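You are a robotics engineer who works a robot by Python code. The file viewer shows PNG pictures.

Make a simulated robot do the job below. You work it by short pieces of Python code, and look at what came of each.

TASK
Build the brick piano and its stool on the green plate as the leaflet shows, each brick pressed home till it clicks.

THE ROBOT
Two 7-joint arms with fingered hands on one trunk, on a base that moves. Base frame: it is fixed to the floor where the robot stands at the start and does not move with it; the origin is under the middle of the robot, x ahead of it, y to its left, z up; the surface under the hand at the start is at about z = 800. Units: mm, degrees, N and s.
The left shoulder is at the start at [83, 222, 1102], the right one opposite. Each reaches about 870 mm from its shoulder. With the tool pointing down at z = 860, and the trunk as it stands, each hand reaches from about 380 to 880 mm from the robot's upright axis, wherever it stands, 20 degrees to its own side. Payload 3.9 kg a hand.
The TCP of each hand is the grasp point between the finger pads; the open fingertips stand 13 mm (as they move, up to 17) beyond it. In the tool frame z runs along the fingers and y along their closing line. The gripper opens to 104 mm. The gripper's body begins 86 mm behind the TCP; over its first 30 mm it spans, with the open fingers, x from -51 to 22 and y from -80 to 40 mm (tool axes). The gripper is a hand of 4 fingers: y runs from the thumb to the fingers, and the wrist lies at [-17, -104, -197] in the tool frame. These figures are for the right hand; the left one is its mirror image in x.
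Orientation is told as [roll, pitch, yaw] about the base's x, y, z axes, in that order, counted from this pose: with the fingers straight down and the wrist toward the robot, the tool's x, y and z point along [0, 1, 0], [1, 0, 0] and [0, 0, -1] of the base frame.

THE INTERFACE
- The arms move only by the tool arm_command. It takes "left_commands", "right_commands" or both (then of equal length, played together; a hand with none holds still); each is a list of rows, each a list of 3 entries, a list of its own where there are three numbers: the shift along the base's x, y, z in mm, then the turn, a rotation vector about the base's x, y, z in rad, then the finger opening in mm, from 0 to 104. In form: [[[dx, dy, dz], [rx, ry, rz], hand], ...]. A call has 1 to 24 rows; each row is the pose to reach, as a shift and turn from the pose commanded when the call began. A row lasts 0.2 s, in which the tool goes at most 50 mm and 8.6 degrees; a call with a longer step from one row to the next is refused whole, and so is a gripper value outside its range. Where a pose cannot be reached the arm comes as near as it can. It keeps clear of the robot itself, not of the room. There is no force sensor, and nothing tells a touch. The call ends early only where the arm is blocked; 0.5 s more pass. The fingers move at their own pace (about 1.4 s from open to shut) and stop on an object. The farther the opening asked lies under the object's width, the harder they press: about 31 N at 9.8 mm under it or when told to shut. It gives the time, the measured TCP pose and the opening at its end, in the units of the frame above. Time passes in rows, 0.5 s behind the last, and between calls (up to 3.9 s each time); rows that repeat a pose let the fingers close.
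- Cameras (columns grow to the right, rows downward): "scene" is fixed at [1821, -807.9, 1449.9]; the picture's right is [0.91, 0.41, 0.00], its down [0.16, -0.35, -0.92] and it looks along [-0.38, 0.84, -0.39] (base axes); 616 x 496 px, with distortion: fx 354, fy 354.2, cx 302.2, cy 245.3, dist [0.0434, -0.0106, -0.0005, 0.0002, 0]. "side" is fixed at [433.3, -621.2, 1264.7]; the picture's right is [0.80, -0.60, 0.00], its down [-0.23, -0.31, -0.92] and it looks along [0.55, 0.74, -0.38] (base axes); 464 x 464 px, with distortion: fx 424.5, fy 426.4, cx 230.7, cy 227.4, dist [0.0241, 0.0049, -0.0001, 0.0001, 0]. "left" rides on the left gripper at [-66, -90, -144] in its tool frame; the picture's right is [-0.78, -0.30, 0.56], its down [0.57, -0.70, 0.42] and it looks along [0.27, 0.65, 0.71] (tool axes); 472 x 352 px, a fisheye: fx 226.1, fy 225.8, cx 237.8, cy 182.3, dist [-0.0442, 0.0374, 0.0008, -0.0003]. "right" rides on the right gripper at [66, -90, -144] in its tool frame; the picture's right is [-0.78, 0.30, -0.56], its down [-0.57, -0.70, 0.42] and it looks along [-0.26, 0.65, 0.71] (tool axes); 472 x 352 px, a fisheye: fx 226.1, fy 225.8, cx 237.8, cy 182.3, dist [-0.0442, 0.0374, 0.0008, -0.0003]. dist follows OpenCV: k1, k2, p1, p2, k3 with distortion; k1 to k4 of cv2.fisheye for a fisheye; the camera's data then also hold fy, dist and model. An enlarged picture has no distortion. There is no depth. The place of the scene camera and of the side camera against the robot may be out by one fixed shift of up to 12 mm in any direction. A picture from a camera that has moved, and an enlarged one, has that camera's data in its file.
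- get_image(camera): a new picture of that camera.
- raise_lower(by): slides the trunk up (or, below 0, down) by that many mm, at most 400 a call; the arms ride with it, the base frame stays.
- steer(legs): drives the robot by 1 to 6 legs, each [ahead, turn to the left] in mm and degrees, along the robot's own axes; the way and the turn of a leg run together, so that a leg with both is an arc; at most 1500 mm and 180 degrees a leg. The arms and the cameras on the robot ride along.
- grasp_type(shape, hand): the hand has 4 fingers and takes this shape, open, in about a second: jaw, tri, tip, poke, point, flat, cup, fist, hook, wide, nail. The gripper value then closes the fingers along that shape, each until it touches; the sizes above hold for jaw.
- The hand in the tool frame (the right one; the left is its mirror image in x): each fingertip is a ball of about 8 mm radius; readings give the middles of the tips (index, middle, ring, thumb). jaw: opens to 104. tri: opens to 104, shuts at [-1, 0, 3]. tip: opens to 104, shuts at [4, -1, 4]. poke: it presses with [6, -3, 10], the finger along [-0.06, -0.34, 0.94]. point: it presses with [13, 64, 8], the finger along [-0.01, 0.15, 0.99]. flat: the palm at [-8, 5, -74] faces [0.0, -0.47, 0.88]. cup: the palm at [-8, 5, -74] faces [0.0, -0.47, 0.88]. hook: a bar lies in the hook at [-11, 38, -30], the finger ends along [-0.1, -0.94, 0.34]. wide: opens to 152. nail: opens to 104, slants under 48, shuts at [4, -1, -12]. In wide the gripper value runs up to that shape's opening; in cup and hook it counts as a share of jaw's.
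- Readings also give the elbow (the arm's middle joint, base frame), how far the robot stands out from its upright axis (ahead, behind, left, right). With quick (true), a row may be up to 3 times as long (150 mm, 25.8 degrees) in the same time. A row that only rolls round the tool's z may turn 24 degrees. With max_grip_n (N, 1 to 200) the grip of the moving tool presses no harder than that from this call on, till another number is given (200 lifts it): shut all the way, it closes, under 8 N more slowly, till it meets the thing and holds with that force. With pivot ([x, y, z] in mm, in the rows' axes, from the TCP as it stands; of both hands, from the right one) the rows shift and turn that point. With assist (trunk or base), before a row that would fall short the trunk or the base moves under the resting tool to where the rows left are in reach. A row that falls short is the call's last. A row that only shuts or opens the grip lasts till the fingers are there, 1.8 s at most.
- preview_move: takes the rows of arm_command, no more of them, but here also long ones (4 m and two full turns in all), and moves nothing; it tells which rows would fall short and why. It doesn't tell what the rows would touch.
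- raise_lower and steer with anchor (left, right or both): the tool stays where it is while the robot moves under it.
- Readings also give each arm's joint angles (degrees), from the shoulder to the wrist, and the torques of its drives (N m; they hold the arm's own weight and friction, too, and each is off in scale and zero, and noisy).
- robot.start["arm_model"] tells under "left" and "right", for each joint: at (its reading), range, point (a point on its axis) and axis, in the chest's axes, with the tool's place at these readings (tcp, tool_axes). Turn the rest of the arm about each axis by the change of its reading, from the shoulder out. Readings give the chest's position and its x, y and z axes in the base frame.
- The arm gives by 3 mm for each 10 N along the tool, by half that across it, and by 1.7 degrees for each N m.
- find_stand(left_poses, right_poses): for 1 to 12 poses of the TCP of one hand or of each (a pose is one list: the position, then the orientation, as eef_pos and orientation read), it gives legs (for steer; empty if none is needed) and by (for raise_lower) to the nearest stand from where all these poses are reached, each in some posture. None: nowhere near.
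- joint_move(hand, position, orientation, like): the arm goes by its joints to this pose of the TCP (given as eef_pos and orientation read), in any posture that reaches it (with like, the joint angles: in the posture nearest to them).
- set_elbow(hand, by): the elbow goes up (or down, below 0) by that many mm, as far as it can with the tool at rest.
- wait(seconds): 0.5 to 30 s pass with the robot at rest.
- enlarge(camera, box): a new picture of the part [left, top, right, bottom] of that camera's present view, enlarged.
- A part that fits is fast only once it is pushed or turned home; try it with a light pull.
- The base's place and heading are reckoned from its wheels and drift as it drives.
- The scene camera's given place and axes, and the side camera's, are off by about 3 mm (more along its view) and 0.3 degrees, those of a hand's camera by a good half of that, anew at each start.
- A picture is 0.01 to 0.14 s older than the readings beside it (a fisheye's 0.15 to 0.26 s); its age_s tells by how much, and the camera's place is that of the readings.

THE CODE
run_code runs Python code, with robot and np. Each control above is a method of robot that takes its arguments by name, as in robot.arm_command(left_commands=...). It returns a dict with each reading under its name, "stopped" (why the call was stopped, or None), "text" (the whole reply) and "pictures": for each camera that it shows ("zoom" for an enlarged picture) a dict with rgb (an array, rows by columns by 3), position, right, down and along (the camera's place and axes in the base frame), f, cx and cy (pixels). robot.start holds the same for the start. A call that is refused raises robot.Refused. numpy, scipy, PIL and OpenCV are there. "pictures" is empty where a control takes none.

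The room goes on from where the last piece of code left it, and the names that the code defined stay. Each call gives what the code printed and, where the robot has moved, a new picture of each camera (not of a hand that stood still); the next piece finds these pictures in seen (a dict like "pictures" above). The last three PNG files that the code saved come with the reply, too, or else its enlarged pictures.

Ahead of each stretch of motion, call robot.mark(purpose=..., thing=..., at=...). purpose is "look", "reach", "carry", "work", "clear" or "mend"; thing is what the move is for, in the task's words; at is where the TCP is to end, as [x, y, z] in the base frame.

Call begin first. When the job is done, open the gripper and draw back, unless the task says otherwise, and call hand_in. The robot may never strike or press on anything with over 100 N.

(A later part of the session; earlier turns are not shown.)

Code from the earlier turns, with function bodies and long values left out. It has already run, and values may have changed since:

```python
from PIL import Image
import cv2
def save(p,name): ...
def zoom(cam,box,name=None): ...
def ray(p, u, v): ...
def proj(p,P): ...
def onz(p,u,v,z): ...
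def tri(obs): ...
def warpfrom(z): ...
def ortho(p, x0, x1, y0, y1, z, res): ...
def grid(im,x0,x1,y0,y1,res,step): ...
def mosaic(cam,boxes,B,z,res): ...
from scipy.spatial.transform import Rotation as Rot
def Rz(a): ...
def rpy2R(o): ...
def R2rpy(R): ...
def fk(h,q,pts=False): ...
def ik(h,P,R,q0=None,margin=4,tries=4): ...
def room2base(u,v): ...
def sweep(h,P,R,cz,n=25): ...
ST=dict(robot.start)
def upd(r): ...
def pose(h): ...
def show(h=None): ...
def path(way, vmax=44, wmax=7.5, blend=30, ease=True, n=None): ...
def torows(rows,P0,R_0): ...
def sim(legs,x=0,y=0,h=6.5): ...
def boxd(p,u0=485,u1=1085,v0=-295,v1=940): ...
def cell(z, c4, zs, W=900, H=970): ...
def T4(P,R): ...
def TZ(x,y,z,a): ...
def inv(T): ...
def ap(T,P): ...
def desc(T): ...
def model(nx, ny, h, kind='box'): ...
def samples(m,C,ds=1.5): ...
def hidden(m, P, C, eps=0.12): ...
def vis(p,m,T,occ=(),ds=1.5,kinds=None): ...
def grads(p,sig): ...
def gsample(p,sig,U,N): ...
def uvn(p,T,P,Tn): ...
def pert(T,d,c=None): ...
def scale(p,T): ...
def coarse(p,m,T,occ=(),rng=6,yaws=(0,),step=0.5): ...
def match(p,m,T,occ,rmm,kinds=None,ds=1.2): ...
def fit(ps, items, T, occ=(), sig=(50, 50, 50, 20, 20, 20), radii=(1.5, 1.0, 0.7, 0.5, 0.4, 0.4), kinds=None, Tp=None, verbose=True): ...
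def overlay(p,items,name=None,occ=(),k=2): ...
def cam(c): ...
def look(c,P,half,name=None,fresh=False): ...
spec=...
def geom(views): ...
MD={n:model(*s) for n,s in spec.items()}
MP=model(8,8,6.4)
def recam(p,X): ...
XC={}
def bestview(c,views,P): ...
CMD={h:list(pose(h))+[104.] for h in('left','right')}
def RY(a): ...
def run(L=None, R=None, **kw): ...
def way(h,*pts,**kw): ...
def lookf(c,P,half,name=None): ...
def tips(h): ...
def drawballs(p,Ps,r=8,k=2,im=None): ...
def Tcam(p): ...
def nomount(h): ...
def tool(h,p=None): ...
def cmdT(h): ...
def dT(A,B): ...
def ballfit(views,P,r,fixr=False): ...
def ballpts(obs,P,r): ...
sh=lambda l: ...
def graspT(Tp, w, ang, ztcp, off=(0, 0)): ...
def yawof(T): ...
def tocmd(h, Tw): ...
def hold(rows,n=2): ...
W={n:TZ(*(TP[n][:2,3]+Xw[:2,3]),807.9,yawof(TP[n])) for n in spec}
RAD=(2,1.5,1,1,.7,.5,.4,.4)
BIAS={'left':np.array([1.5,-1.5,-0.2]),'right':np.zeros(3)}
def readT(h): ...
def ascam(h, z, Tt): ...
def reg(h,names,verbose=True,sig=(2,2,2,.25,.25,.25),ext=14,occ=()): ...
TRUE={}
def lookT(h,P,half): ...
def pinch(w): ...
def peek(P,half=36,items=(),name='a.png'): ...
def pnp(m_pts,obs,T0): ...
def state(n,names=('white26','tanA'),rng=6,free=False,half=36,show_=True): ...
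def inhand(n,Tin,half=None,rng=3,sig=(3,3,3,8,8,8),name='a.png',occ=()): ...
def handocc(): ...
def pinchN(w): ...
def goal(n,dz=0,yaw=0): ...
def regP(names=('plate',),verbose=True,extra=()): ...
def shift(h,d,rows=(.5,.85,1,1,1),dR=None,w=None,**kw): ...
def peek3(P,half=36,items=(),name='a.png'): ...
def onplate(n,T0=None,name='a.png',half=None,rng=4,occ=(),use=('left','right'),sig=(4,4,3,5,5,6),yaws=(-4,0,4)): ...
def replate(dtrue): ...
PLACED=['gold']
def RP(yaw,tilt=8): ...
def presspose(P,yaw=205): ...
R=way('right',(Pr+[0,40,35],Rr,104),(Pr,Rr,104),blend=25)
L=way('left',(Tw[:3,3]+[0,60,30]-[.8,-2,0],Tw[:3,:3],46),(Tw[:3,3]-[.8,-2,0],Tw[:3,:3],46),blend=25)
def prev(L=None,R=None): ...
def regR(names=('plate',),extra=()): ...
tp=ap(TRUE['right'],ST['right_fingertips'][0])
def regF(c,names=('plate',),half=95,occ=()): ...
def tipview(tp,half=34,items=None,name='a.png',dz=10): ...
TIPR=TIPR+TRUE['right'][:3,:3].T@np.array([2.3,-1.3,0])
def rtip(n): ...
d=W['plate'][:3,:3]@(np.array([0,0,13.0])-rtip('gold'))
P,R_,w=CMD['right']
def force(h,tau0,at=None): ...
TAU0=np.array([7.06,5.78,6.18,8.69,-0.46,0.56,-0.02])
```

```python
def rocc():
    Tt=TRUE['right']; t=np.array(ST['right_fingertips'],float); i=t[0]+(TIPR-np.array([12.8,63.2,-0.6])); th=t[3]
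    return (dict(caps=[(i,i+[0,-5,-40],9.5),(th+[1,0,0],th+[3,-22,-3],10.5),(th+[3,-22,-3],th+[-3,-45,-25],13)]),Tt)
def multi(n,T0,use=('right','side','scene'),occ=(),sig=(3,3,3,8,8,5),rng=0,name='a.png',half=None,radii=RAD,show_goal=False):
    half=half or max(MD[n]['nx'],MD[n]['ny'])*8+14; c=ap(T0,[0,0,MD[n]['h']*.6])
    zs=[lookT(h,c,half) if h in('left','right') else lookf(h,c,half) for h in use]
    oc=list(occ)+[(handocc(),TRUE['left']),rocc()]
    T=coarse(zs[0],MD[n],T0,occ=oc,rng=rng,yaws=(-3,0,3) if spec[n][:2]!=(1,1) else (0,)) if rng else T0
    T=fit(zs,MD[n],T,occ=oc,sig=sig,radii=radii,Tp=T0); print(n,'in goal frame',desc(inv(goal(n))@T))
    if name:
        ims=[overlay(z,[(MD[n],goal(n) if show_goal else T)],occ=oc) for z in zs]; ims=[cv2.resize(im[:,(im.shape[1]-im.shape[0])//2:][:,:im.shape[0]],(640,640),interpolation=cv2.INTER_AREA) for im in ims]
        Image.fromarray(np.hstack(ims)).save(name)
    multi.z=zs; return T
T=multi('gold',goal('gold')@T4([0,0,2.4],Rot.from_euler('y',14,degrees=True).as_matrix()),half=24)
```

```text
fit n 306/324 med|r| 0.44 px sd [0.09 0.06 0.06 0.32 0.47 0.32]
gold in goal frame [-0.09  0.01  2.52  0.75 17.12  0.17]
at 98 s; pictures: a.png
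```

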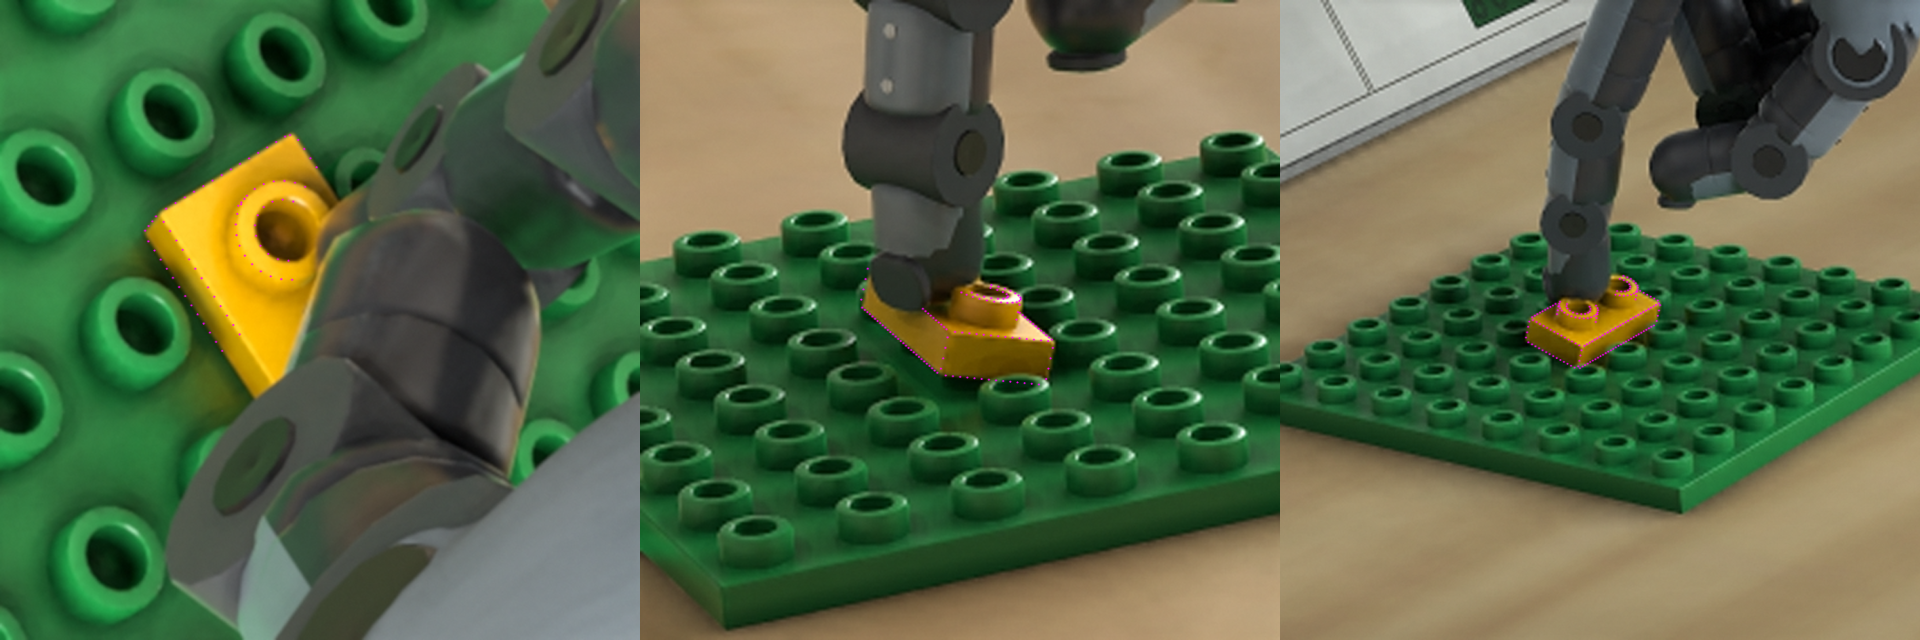

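```python
shift('right',[0.3,0.6,-6],rows=(.3,.6,.85,1,1,1))
regR(); print('tip',rtip('gold'),ST['right_fingertips'][0],force('right',TAU0,TIPR))
T=multi('gold',T,half=24)
```

```text
right meas [876.9 519.7 825.7] -cmd [-2.4  0.3  6.2] [-0.5  1.2  0. ] w 104.0 0.1 tips [12.5, 63.9, -1.4] [18.3, 29.7, -25.5] t 99.0
  fit n 2177/3231 med|r| 0.47 px sd [0.09 0.04 0.12 0.11 0.09 0.05]
  true-camimplied [-1.61 -0.35  1.33  0.07  0.08 -0.08] true-cmd [-2.9   0.19  6.57 -0.41  1.22 -0.06] true-read [-0.49 -0.16  0.39  0.13  0.04 -0.06]
tip [-4.27113058  0.36340976 12.53381024] [12.5, 63.9, -1.4] [0.2 4.2 9.3]
  fit n 266/319 med|r| 0.71 px sd [0.12 0.07 0.08 0.41 0.67 0.41]
gold in goal frame [-0.36 -0.01  0.22 -0.69  3.15  0.2 ]
at 99 s; pictures: scene, right, side, a.png
```

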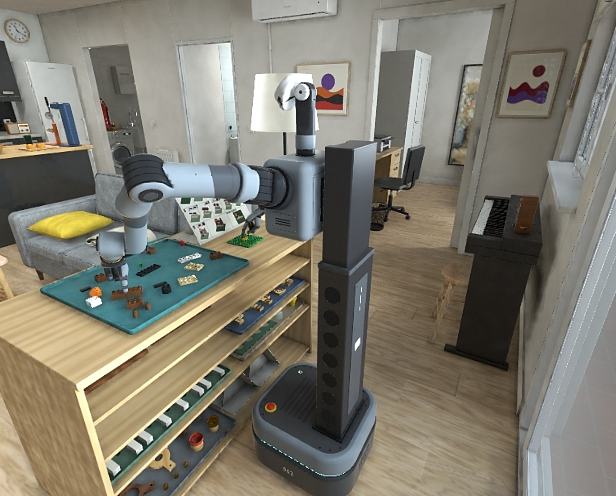

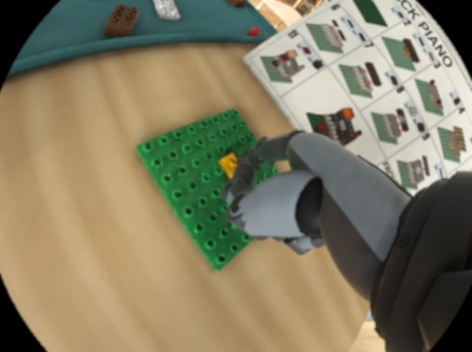

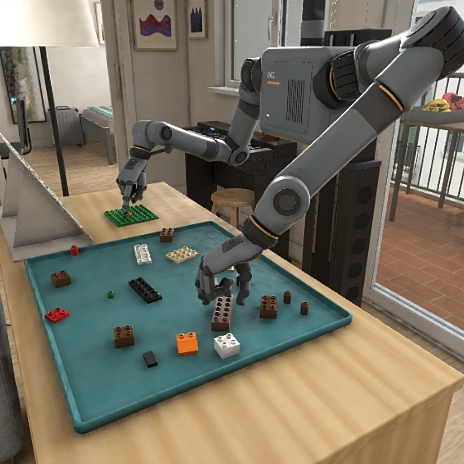

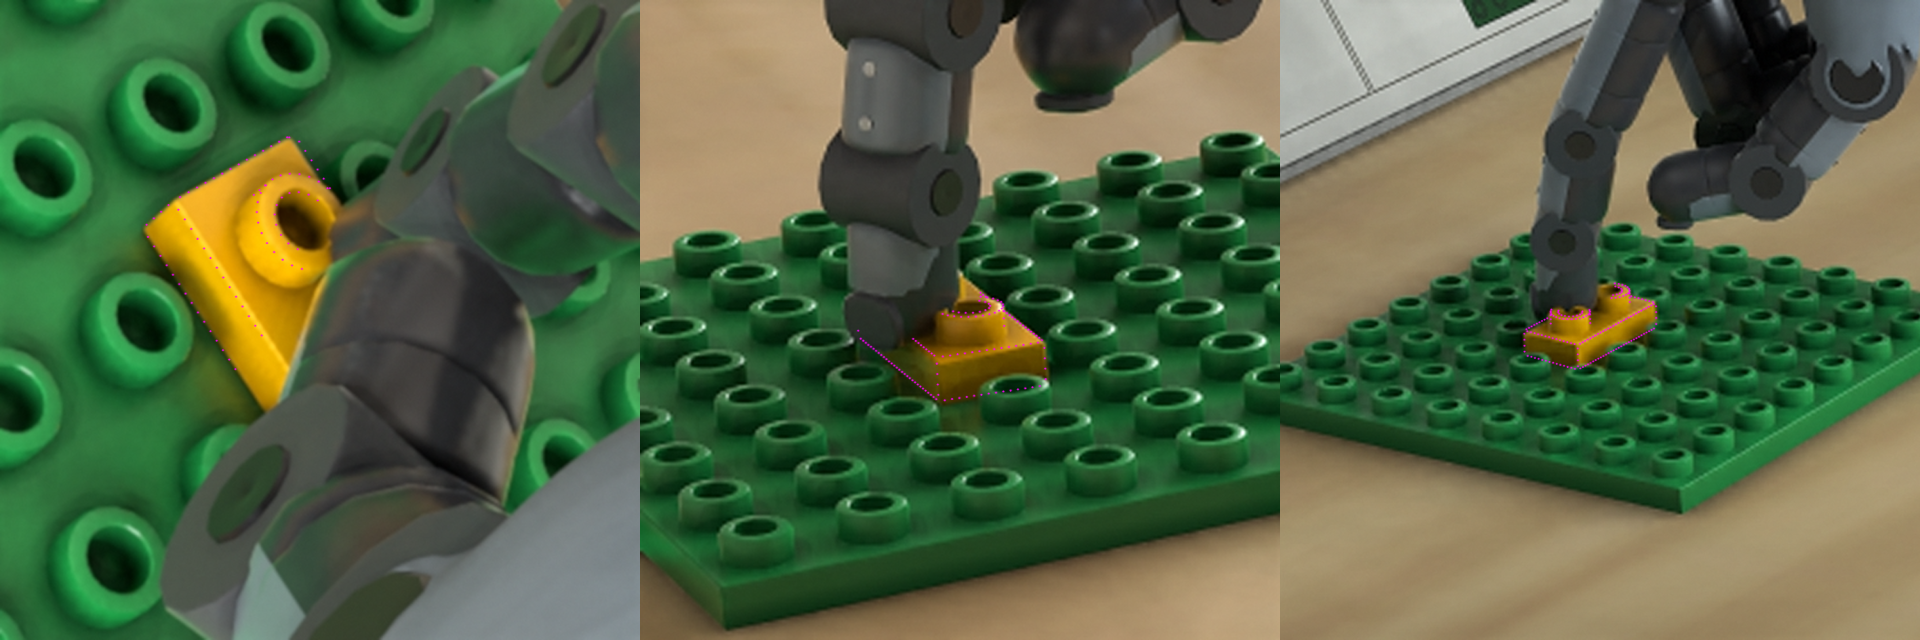

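```python
shift('right',[3.5,0,-5],rows=(.4,.8,1,1))
regR(); print('tip',rtip('gold'),ST['right_fingertips'][0],force('right',TAU0,TIPR))
T=multi('gold',goal('gold'),half=24,name='b.png')
robot.mark(purpose='clear',thing='yellow 1x2 plate',at=[880,700,880])
PARK=(np.array([885,690,875.]),RP(225),104)
P,R_,w=CMD['right']
R=way('right',(P+[0,0,45],R_,104),PARK,blend=20); prev(R=R); run(R=hold(R,1))
regR(); T=multi('gold',goal('gold'),half=24)
```

```text
right meas [878.8 520.2 823.5] -cmd [-4.   0.8  9. ] [-1.   2.1 -0.2] w 104.0 0.1 tips [13.2, 64.7, 0.3] [18.3, 29.7, -25.5] t 100.2
  fit n 2150/3215 med|r| 0.48 px sd [0.09 0.04 0.12 0.11 0.09 0.05]
  true-camimplied [-0.98  0.    1.06  0.02  0.1  -0.15] true-cmd [-5.84  0.09  9.86 -0.79  2.17 -0.33] true-read [-1.84 -0.75  0.88  0.17  0.08 -0.14]
tip [-4.00628196  0.45623859 11.9094961 ] [13.2, 64.7, 0.3] [ 0.5  4.8 15.8]
  fit n 247/301 med|r| 0.71 px sd [0.11 0.07 0.09 0.42 0.65 0.44]
gold in goal frame [ 0.15  0.05  0.45 -0.39  0.9   0.1 ]
every row is in reach
right meas [885.5 692.5 875. ] -cmd [0.5 2.5 0. ] [-0.3 -0.1  0.4] w 104.0 95.8 tips [12.3, 62.7, -0.7] [18.3, 29.7, -25.5] t 102.1
  fit n 2575/3326 med|r| 0.50 px sd [0.12 0.19 0.2  0.08 0.08 0.05]
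  true-camimplied [-1.58 -4.86  1.06 -0.15  0.18  0.58] true-cmd [-1.95 -2.38  0.56 -0.41  0.13  0.73] true-read [-2.45 -4.88  0.56 -0.13  0.27  0.37]
  fit n 276/587 med|r| 0.87 px sd [0.14 0.14 0.06 0.33 0.75 0.39]
gold in goal frame [ 0.18  0.61  0.42 -0.92  1.08  0.58]
at 102 s; pictures: scene, right, side, b.png, a.png
```

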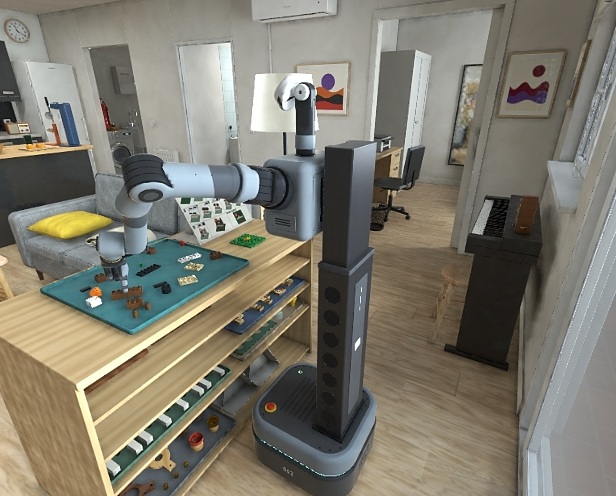

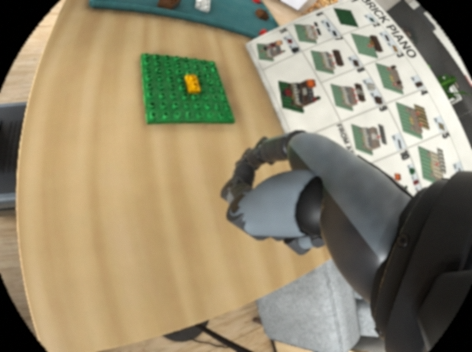

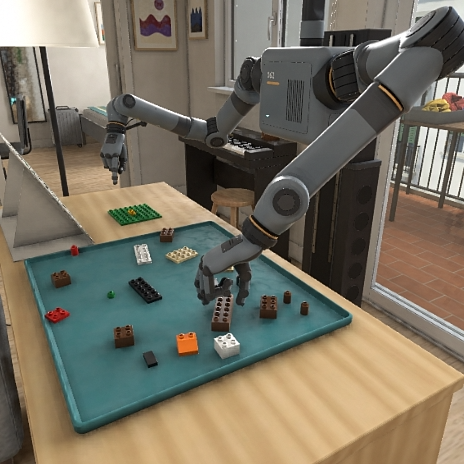

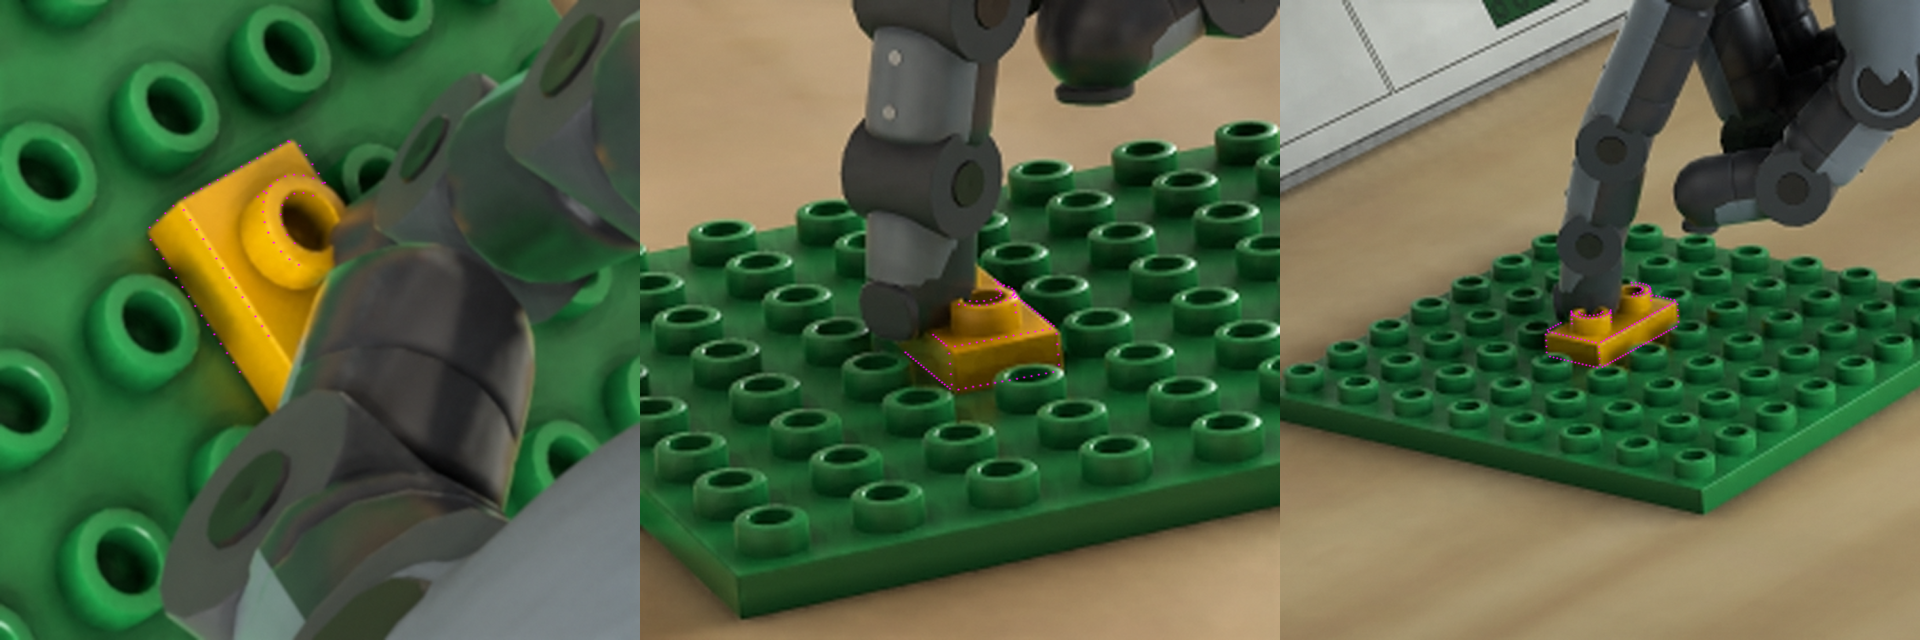

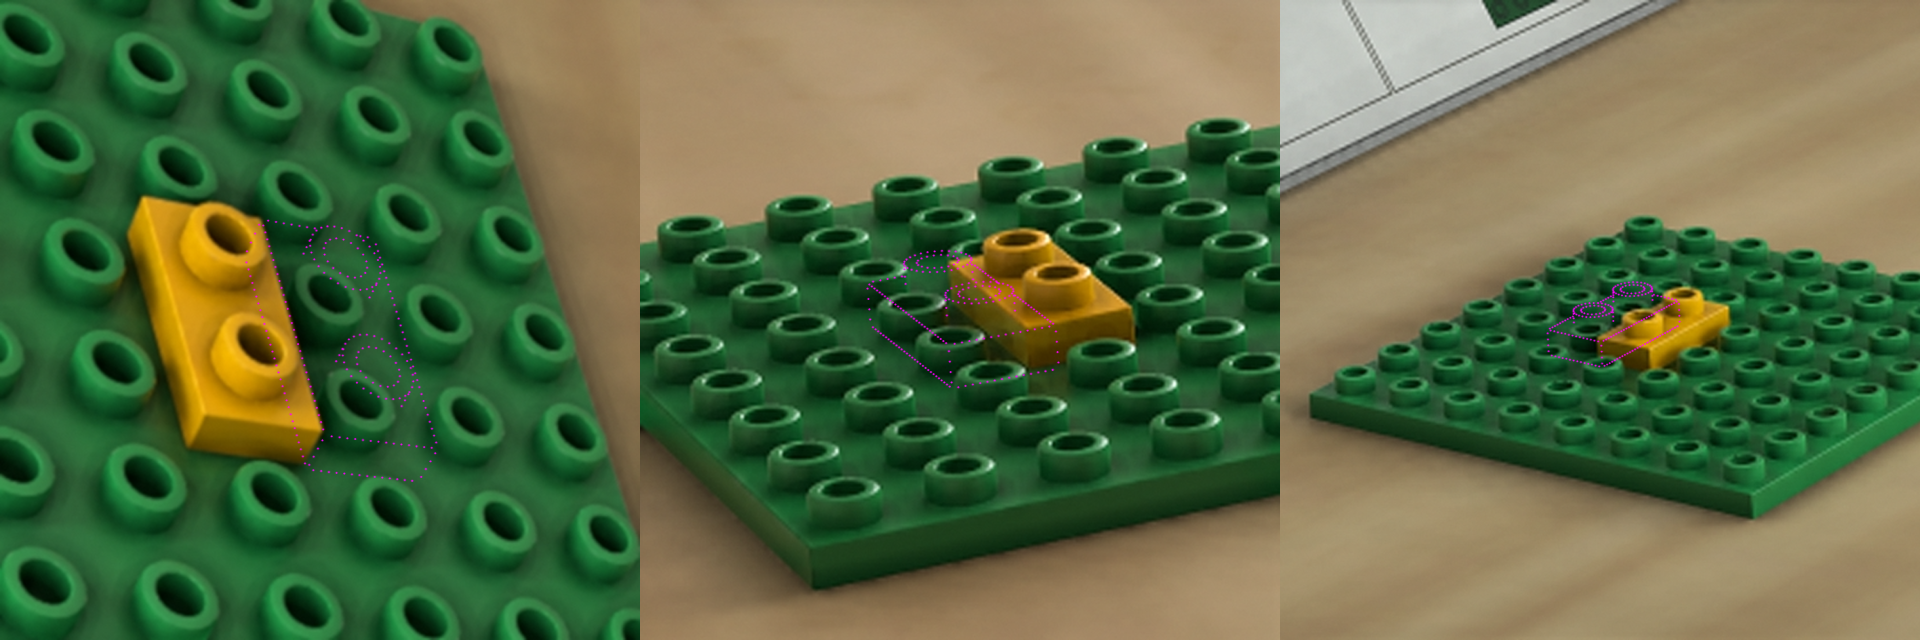

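```python
def setplate(Tn):
    X=Tn@inv(W['plate'])
    for n in ['plate']+PLACED: W[n]=X@W[n]
    return X
def built(): return [(MD[n],W[n]) for n in ['plate']+PLACED]
def findplate(T0=None,use=('side','scene'),rng=4,yaws=(-2,-1,0,1,2),occ=()):
    T0=W['plate'] if T0 is None else T0; zs=[lookf(c,T0[:3,3]+[0,0,25],95) for c in use]
    it=[(MD[n],inv(W['plate'])@W[n]) for n in ['plate']+PLACED]
    T=coarse(zs[0],MP,T0,rng=rng,step=.7,yaws=yaws,occ=occ); T=fit(zs,it,T,sig=(8,8,.01,.01,.01,3),radii=(2,1.5,1.2,1,1),occ=occ); print('plate',desc(T),'moved',dT(T,W['plate'])); setplate(T); return zs
W['gold']=goal('gold')
zs=findplate(TZ(14,4,0,0)@W['plate'])
Image.fromarray(np.hstack([overlay(zs[0],built()),overlay(zs[1],built())[:928]])).save('b.png')
regR(); T=multi('gold',goal('gold'),half=24)
```

```text
fit n 6465/6701 med|r| 0.50 px sd [0.03 0.04 0.01 0.01 0.01 0.03]
plate [852.14 483.42 800.31   0.01  -0.    -0.33] moved [12.75  3.56  0.01  0.01 -0.   -0.66]
  fit n 3081/3348 med|r| 0.53 px sd [0.09 0.15 0.16 0.07 0.07 0.04]
  true-camimplied [-1.75 -1.35  2.42  0.05  0.35 -0.09] true-cmd [-2.12  1.13  1.93 -0.21  0.3   0.05] true-read [-2.62 -1.37  1.93  0.07  0.44 -0.31]
  fit n 555/587 med|r| 0.57 px sd [0.06 0.06 0.04 0.2  0.38 0.22]
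gold in goal frame [-0.15  0.09  0.22  0.11  0.64 -0.02]
at 102 s; pictures: a.png
```

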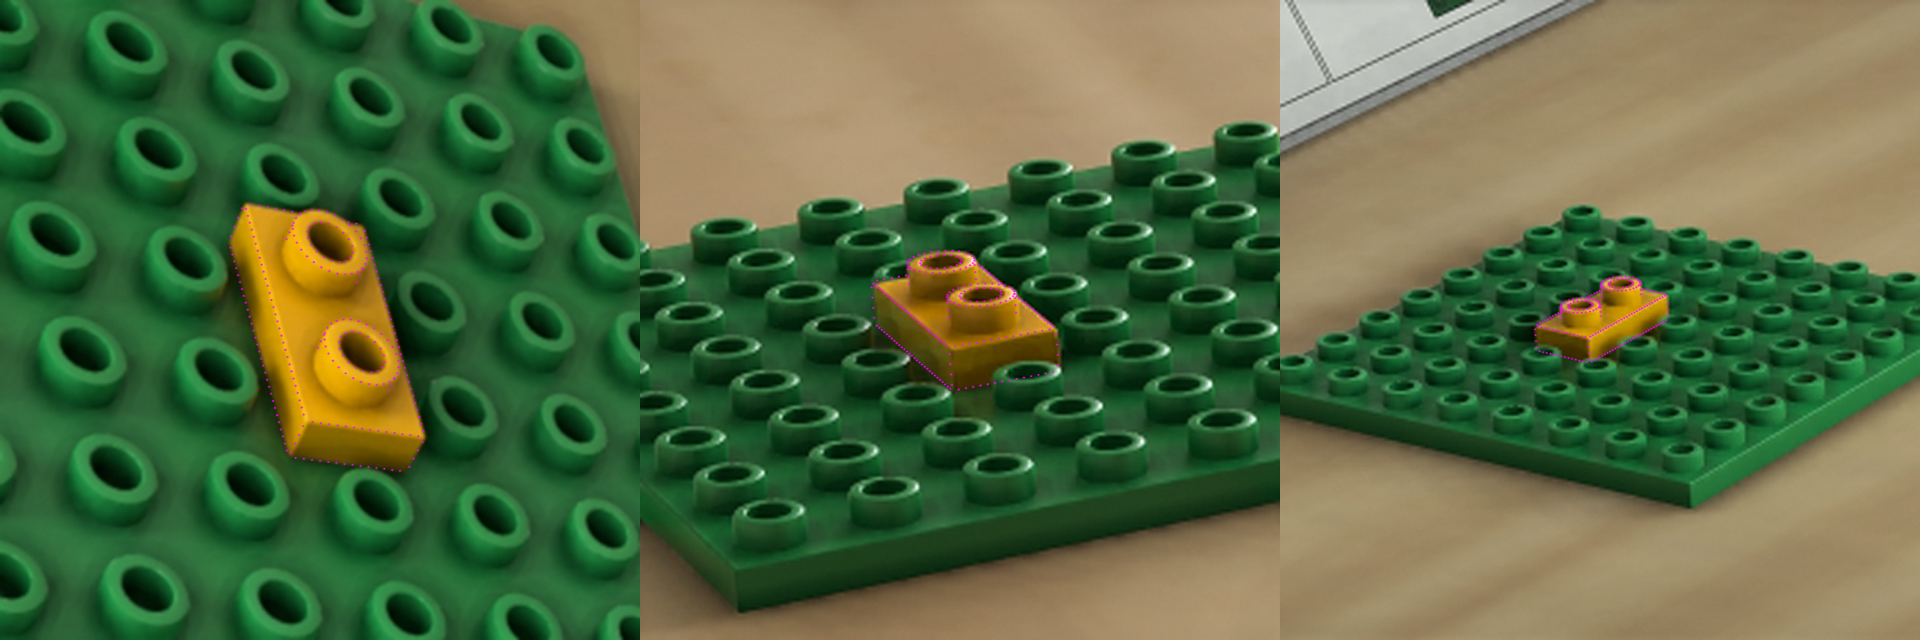

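```python
robot.mark(purpose='reach',thing='brown 2x6 brick',at=[789,-142,826])
BIAS['left']=np.array([0.7,-1.5,-0.6])
def trayfit(n,rng=5,sig=(9,9,2,.25,.25,9),name='a.png',occ=()):
    # the part's pose in the frame of the present tool reading
    T0=readT('left'); T0[:3,:3]=tool('left')[:3,:3]; TRUE['left']=T0; rd=spec[n][:2]==(1,1)
    oc=[(handocc(),T0)]+list(occ); a=lookT('left',W[n][:3,3]+[0,0,MD[n]['h']*.6],max(MD[n]['nx'],MD[n]['ny'])*8+16)
    sig=list(sig); sig[5]=.01 if rd else sig[5]
    T=coarse(a,MD[n],W[n],occ=oc,rng=rng,yaws=(0,) if rd else(-3,0,3)); T=fit(a,MD[n],T,occ=oc,sig=sig,radii=RAD,Tp=W[n]); print(n,desc(T),'vs model',dT(T,W[n]))
    if name: overlay(a,[(MD[n],T)],name,occ=oc)
    return T
T=trayfit('b26')
def pinchT(w):
    ws=[0,11.4,28.2,33,46.3,97.5]
    i=np.array([np.interp(w,ws,v) for v in([-7,-8,-9,-9.1,-10.1,-11.5],[7.5,12,21,23.2,30.1,58],[4,3.9,4.2,4.0,4.2,2.8])]); t=np.array([np.interp(w,ws,v) for v in([0,-.2,0,0.2,-.1,-0.4],[-9,-15,-22,-25,-32.2,-60.3],[3,3.2,3.1,2.8,2.8,1])])
    return i,t
def gpose(Tp,pin,w,ang,h,off=(0,0),skew=None):
    # true tool pose with the middle of the tips at height h over the part's underside; ang: heading of the pinch in the part's frame
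    i,t=pin(w); d=i-t; sk=np.degrees(np.arctan2(-d[0],d[1])) if skew is None else skew
    R=RY(yawof(Tp)+ang+sk); return T4(ap(Tp,[off[0],off[1],0])+[0,0,h]-R@((i+t)/2),R)
def tocmd(h,Tw): 
    Tt=TRUE[h]; return Tw[:3,3]-Tt[:3,3]+CMD[h][0],Tw[:3,:3]@Tt[:3,:3].T@CMD[h][1]
Tw=gpose(T,pinchT,30,180,14.0); Pc,Rc=tocmd('left',Tw); P,R_,w=CMD['left']; print(Pc-P)
L=[(P+(Pc-P)*[1,1,f],Rc,46) for f in(.3,.65,.9,1)]+[(Pc,Rc,46)]+[(Pc,Rc,0)]*6
Tb=T; run(L,max_grip_n=8)
T0=readT('left'); T0[:3,:3]=tool('left')[:3,:3]; TRUE['left']=T0
Tin=inhand('b26',inv(Tw)@Tb,name=None); a,b=peek((T0@Tin)[:3,3]+[0,0,12],half=40,items=[(MD['b26'],T0@Tin)])
```

```text
fit n 562/666 med|r| 0.31 px sd [0.16 0.08 0.26 0.18 0.18 0.12]
b26 [ 791.49 -137.33  807.45   -0.01   -0.04  -37.41] vs model [-0.53  1.1  -0.45 -0.03 -0.02  0.21]
[  1.44855164   3.2207104  -21.49124352]
left meas [ 788.1 -137.1  828.5] -cmd [-2.  -0.4  2. ] [-0.   0.2  0.2] w 0 13.5 tips [-7.7, 15.4, 5.0] [3.4, -19.8, 2.2] t 105.4
  fit n 453/526 med|r| 0.37 px sd [0.19 0.12 0.29 0.29 0.27 0.15]
b26 [ 790.87 -137.42  807.73   -0.13   -0.35  -42.72] slip in tool axes [ 2.44 -0.75  2.6   0.43 -0.04  5.35] tips [[-17.6, 0.6, 15.3], [19.3, 0.2, 17.8]]
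at 105 s; pictures: scene, left, side, a.png
```

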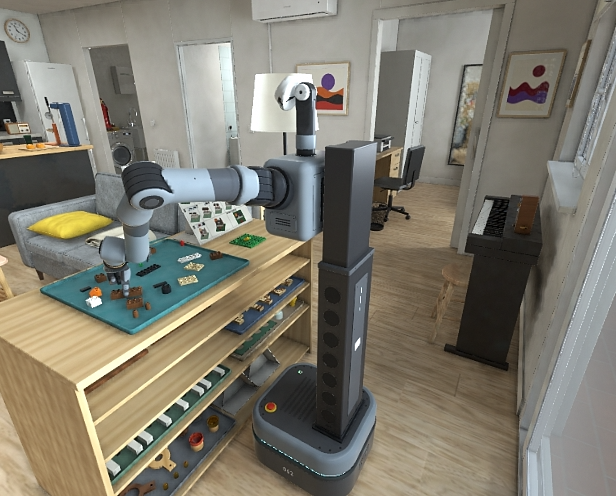

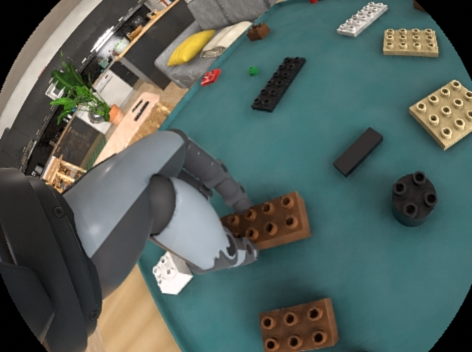

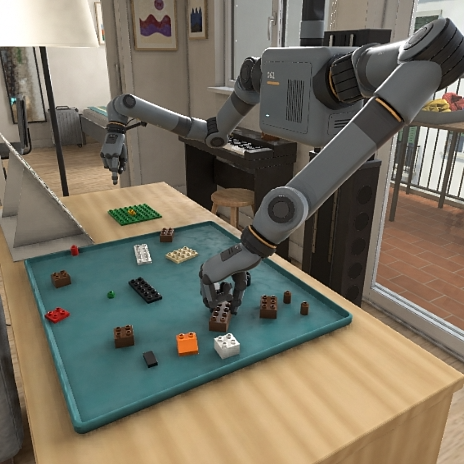

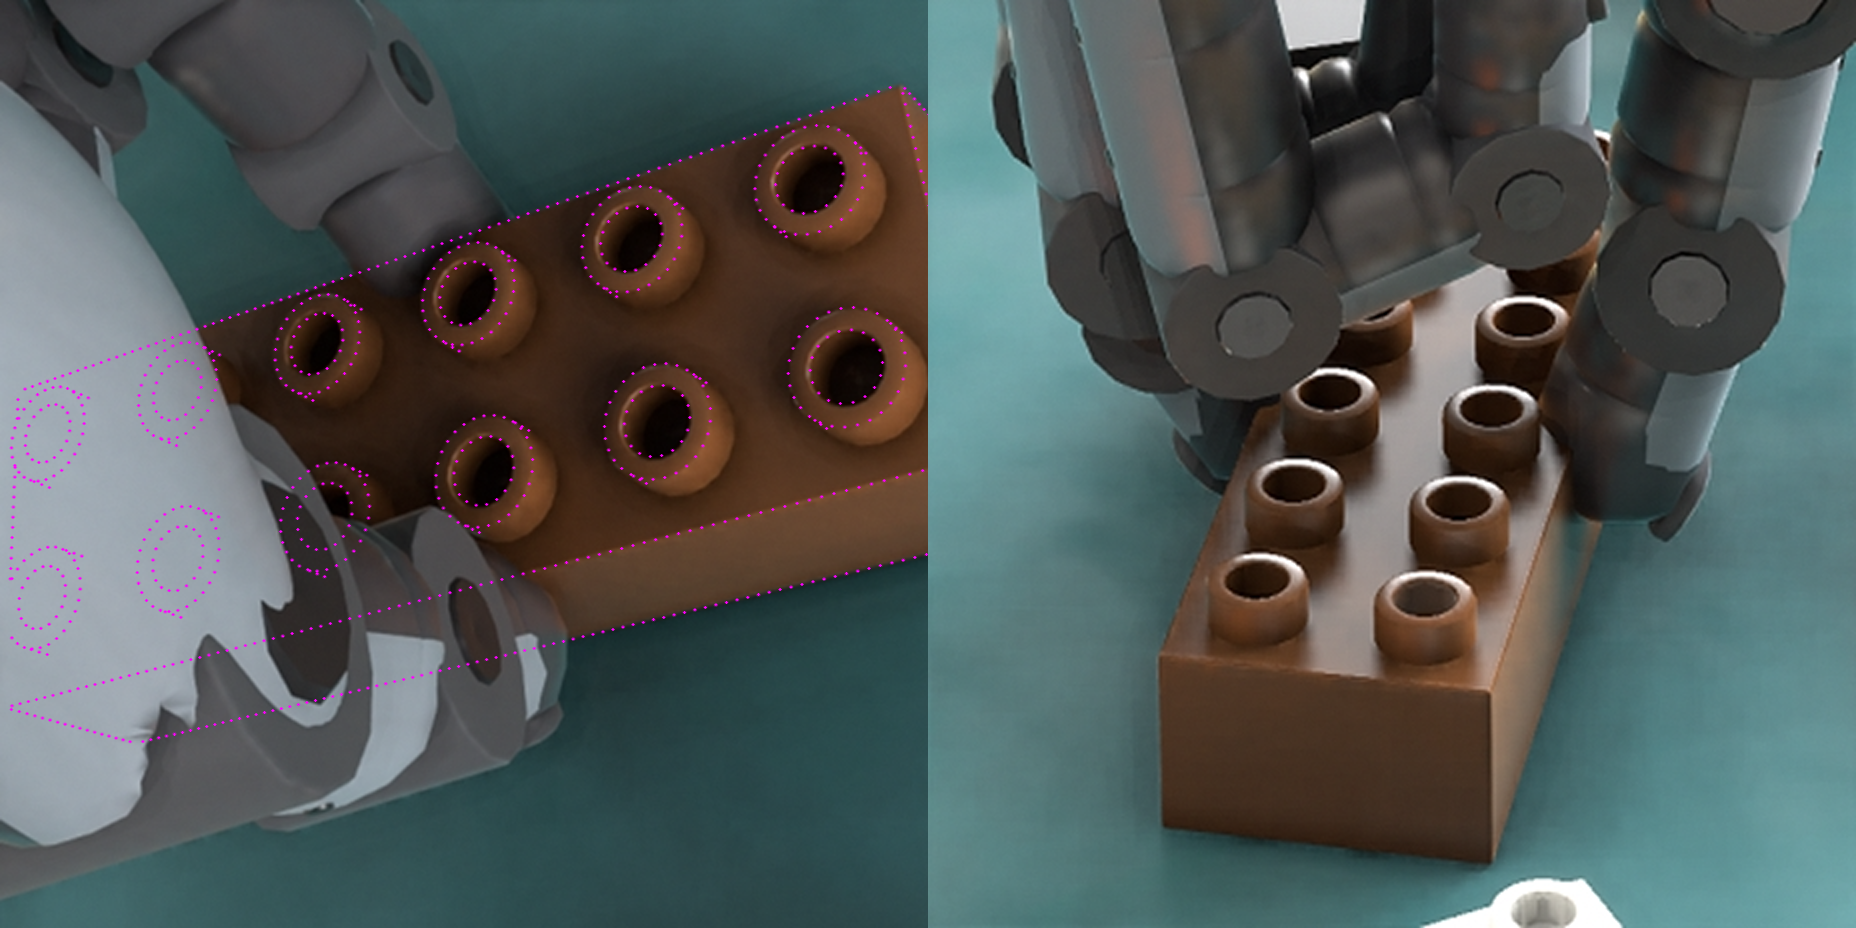

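```python
P,R_,w=CMD['left']
run([(P,R_,0)]*3,max_grip_n=3)
T0=readT('left'); T0[:3,:3]=tool('left')[:3,:3]; TRUE['left']=T0
Tin=inhand('b26',Tin,name=None); a,b=peek((T0@Tin)[:3,3]+[0,0,12],half=40,items=[(MD['b26'],T0@Tin)])
```

```text
left meas [ 788.5 -137.5  828.2] -cmd [-1.6 -0.8  1.7] [-0.1  0.1  0.2] w 0 15.0 tips [-7.7, 15.4, 5.0] [2.7, -21.2, 3.2] t 106.5
  fit n 433/520 med|r| 0.32 px sd [0.19 0.12 0.29 0.29 0.27 0.16]
b26 [ 791.62 -138.07  807.79    0.14   -0.47  -42.78] slip in tool axes [ 0.06 -0.4  -0.36  0.13 -0.25  0.07] tips [[-18.0, 0.6, 14.9], [20.1, 1.3, 16.4]]
at 106 s; pictures: scene, side, a.png
```

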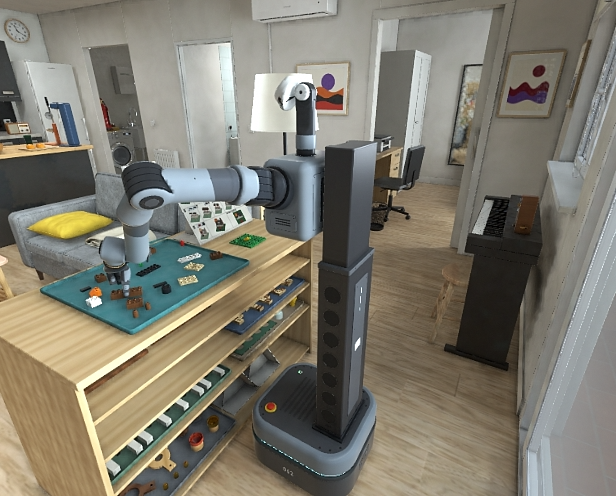

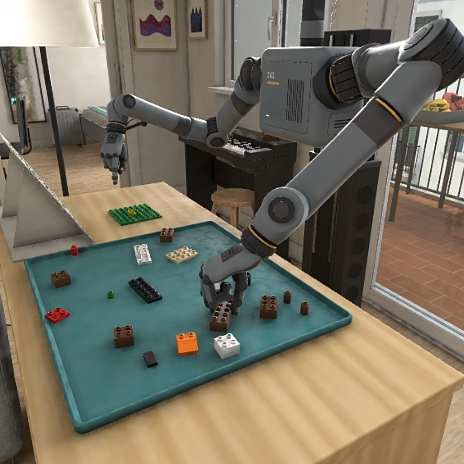

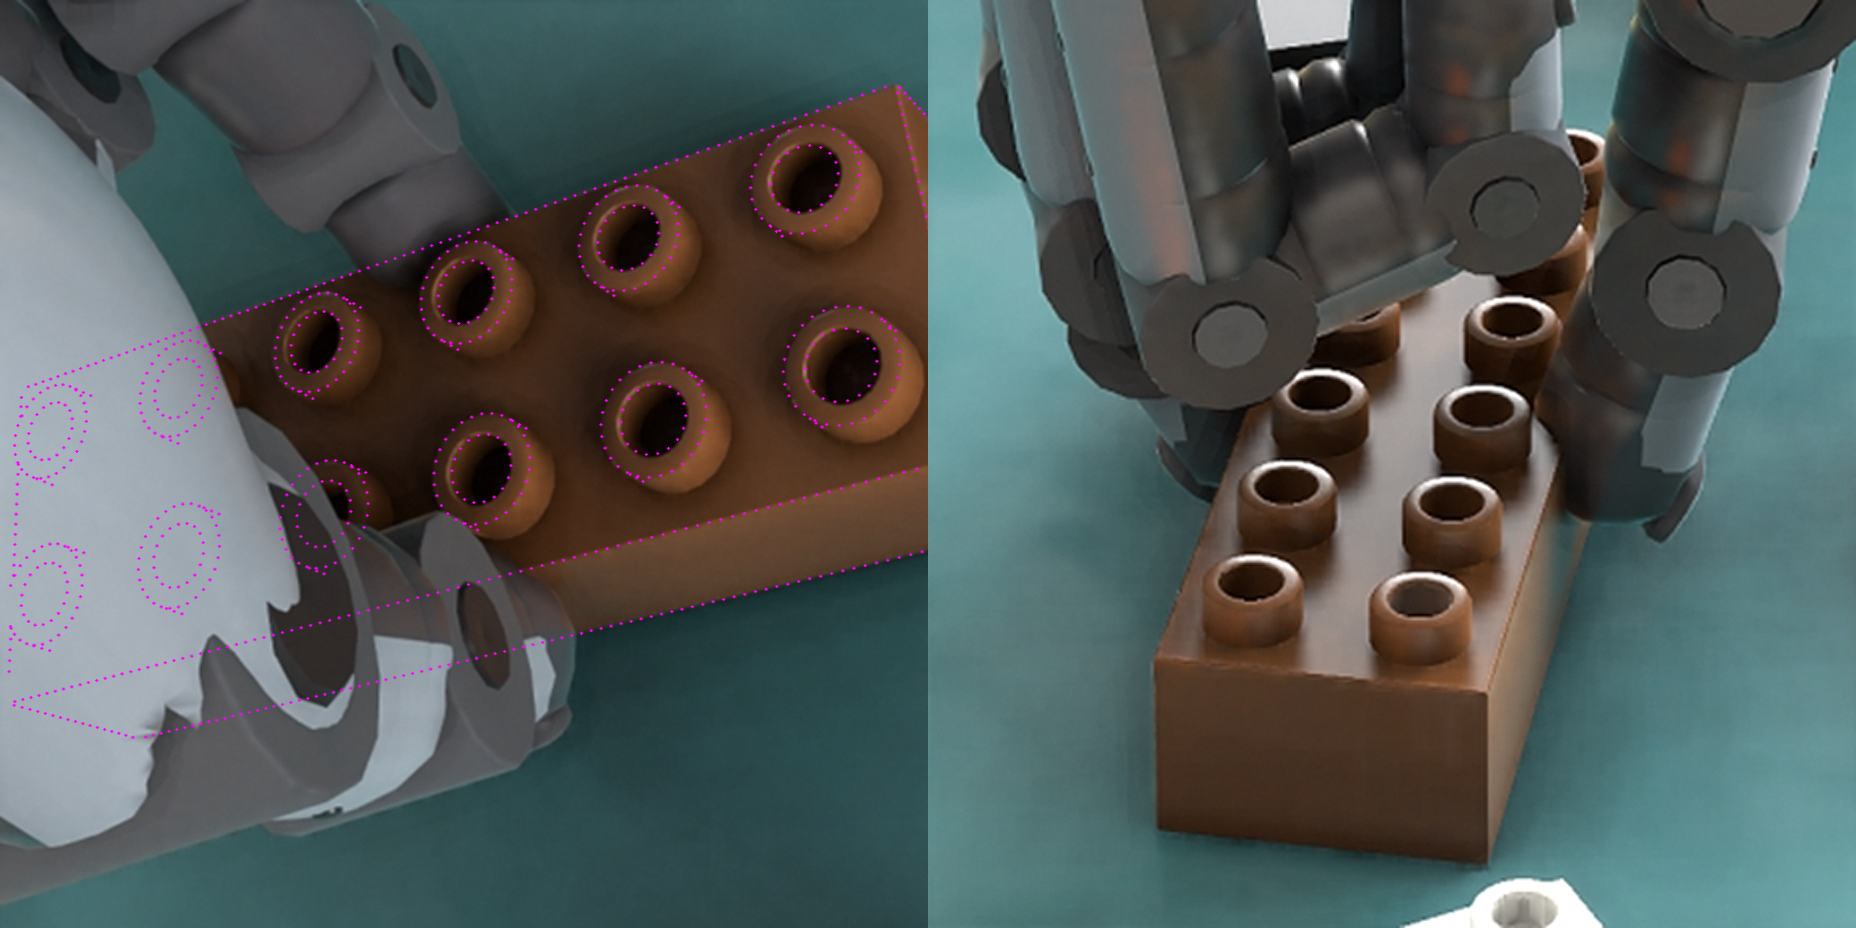

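```python
robot.mark(purpose='carry',thing='brown 2x6 brick',at=list(map(float,goal('b26',18)[:3,3].round())))
def carry(n,Tin,dz=11,yaw=0,zc=None,wz=None,bias=(0.6,-1.4,-0.3),Rrows=None,**kw):
    Tw=goal(n,dz,yaw)@inv(Tin); P,R_,w=CMD['left']; Rc=Tw[:3,:3]@tool('left')[:3,:3].T@R_; Pc=Tw[:3,3]-bias
    top=max([ap(W[k],[0,0,MD[k]['h']+4])[2] for k in ['plate']+PLACED]+[832]); under=(TRUE['left']@Tin)[2,3]-P[2]
    zc=zc or max(top+18-under,Pc[2]+15)
    L=[(P+[0,0,z],R_,w) for z in(5,15)]; P1=P+[0,0,15]
    u=(Pc-P)[:2]/np.linalg.norm((Pc-P)[:2])
    L+=path([(P1,R_,w),(np.r_[P[:2]+u*12,max(zc-10,P1[2]+15)],R_,w),(np.r_[Pc[:2]-u*30,zc],Rc,w),(np.r_[Pc[:2],Pc[2]+10],Rc,w),(Pc,Rc,w)],blend=16,vmax=46)
    assert prev(L); return run(hold(L,2),Rrows,**kw)
carry('b26',Tin,max_grip_n=8)
def hover(n,Tin,yaw=0,name='a.png',sig=(2,2,2,4,4,4),rng=2,view=True):
    ex=[(MD[n],readT('left')@Tin)]
    Tt=reg('left',['plate']+[k for k in PLACED if k in REGP],sig=(4,4,4,.3,.3,.6),occ=[(handocc(),readT('left'))]+ex+[(MD[k],W[k]) for k in PLACED if k not in REGP],ext=25)
    Tin=inhand(n,Tin,name=None,sig=sig,rng=rng); cam('right')
    reg('right',['plate']+[k for k in PLACED if k in REGP],sig=(5,5,5,.4,.4,.6),occ=[(handocc(),Tt),(MD[n],Tt@Tin)]+[(MD[k],W[k]) for k in PLACED if k not in REGP],ext=25,verbose=False)
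    print('left only',desc(inv(goal(n,0,yaw))@Tt@Tin))
    T=multi(n,Tt@Tin,use=('left','right','side') if view else ('left','right'),occ=built(),sig=(2,2,2,3,3,3),name=name)
    return inv(Tt)@T
REGP=[]
Tin=hover('b26',Tin)
```

```text
every row is in reach
left meas [818.9 480.6 837.1] -cmd [ 0.4 -2.1 -0.7] [ 0.1  0.2 -0.1] w 0.0 11.4 tips [-7.7, 15.4, 5.0] [3.3, -19.8, 4.1] t 110.6
  fit n 1892/2028 med|r| 0.25 px sd [0.04 0.06 0.13 0.11 0.15 0.04]
  true-camimplied [ 0.27  0.35 -0.61  0.04 -0.18  0.02] true-cmd [ 0.25 -1.12 -0.57  0.14 -0.1  -0.08] true-read [-0.1   1.    0.16  0.01 -0.27  0.02]
  fit n 468/525 med|r| 0.31 px sd [0.18 0.15 0.29 0.26 0.29 0.15]
b26 [819.95 483.94 817.32   0.03  -2.54  -0.36] slip in tool axes [ 0.11 -0.08  0.13  2.19  1.08 -0.1 ] tips [[-17.4, 0.6, 15.8], [19.4, 0.2, 14.9]]
left only [-0.19  0.34 10.61  0.03 -2.53 -0.03]
  fit n 1516/1811 med|r| 0.48 px sd [0.06 0.06 0.03 0.08 0.17 0.06]
b26 in goal frame [-0.28  0.59 11.1   0.25 -2.07 -0.17]
at 111 s; pictures: scene, left, side, a.png
```

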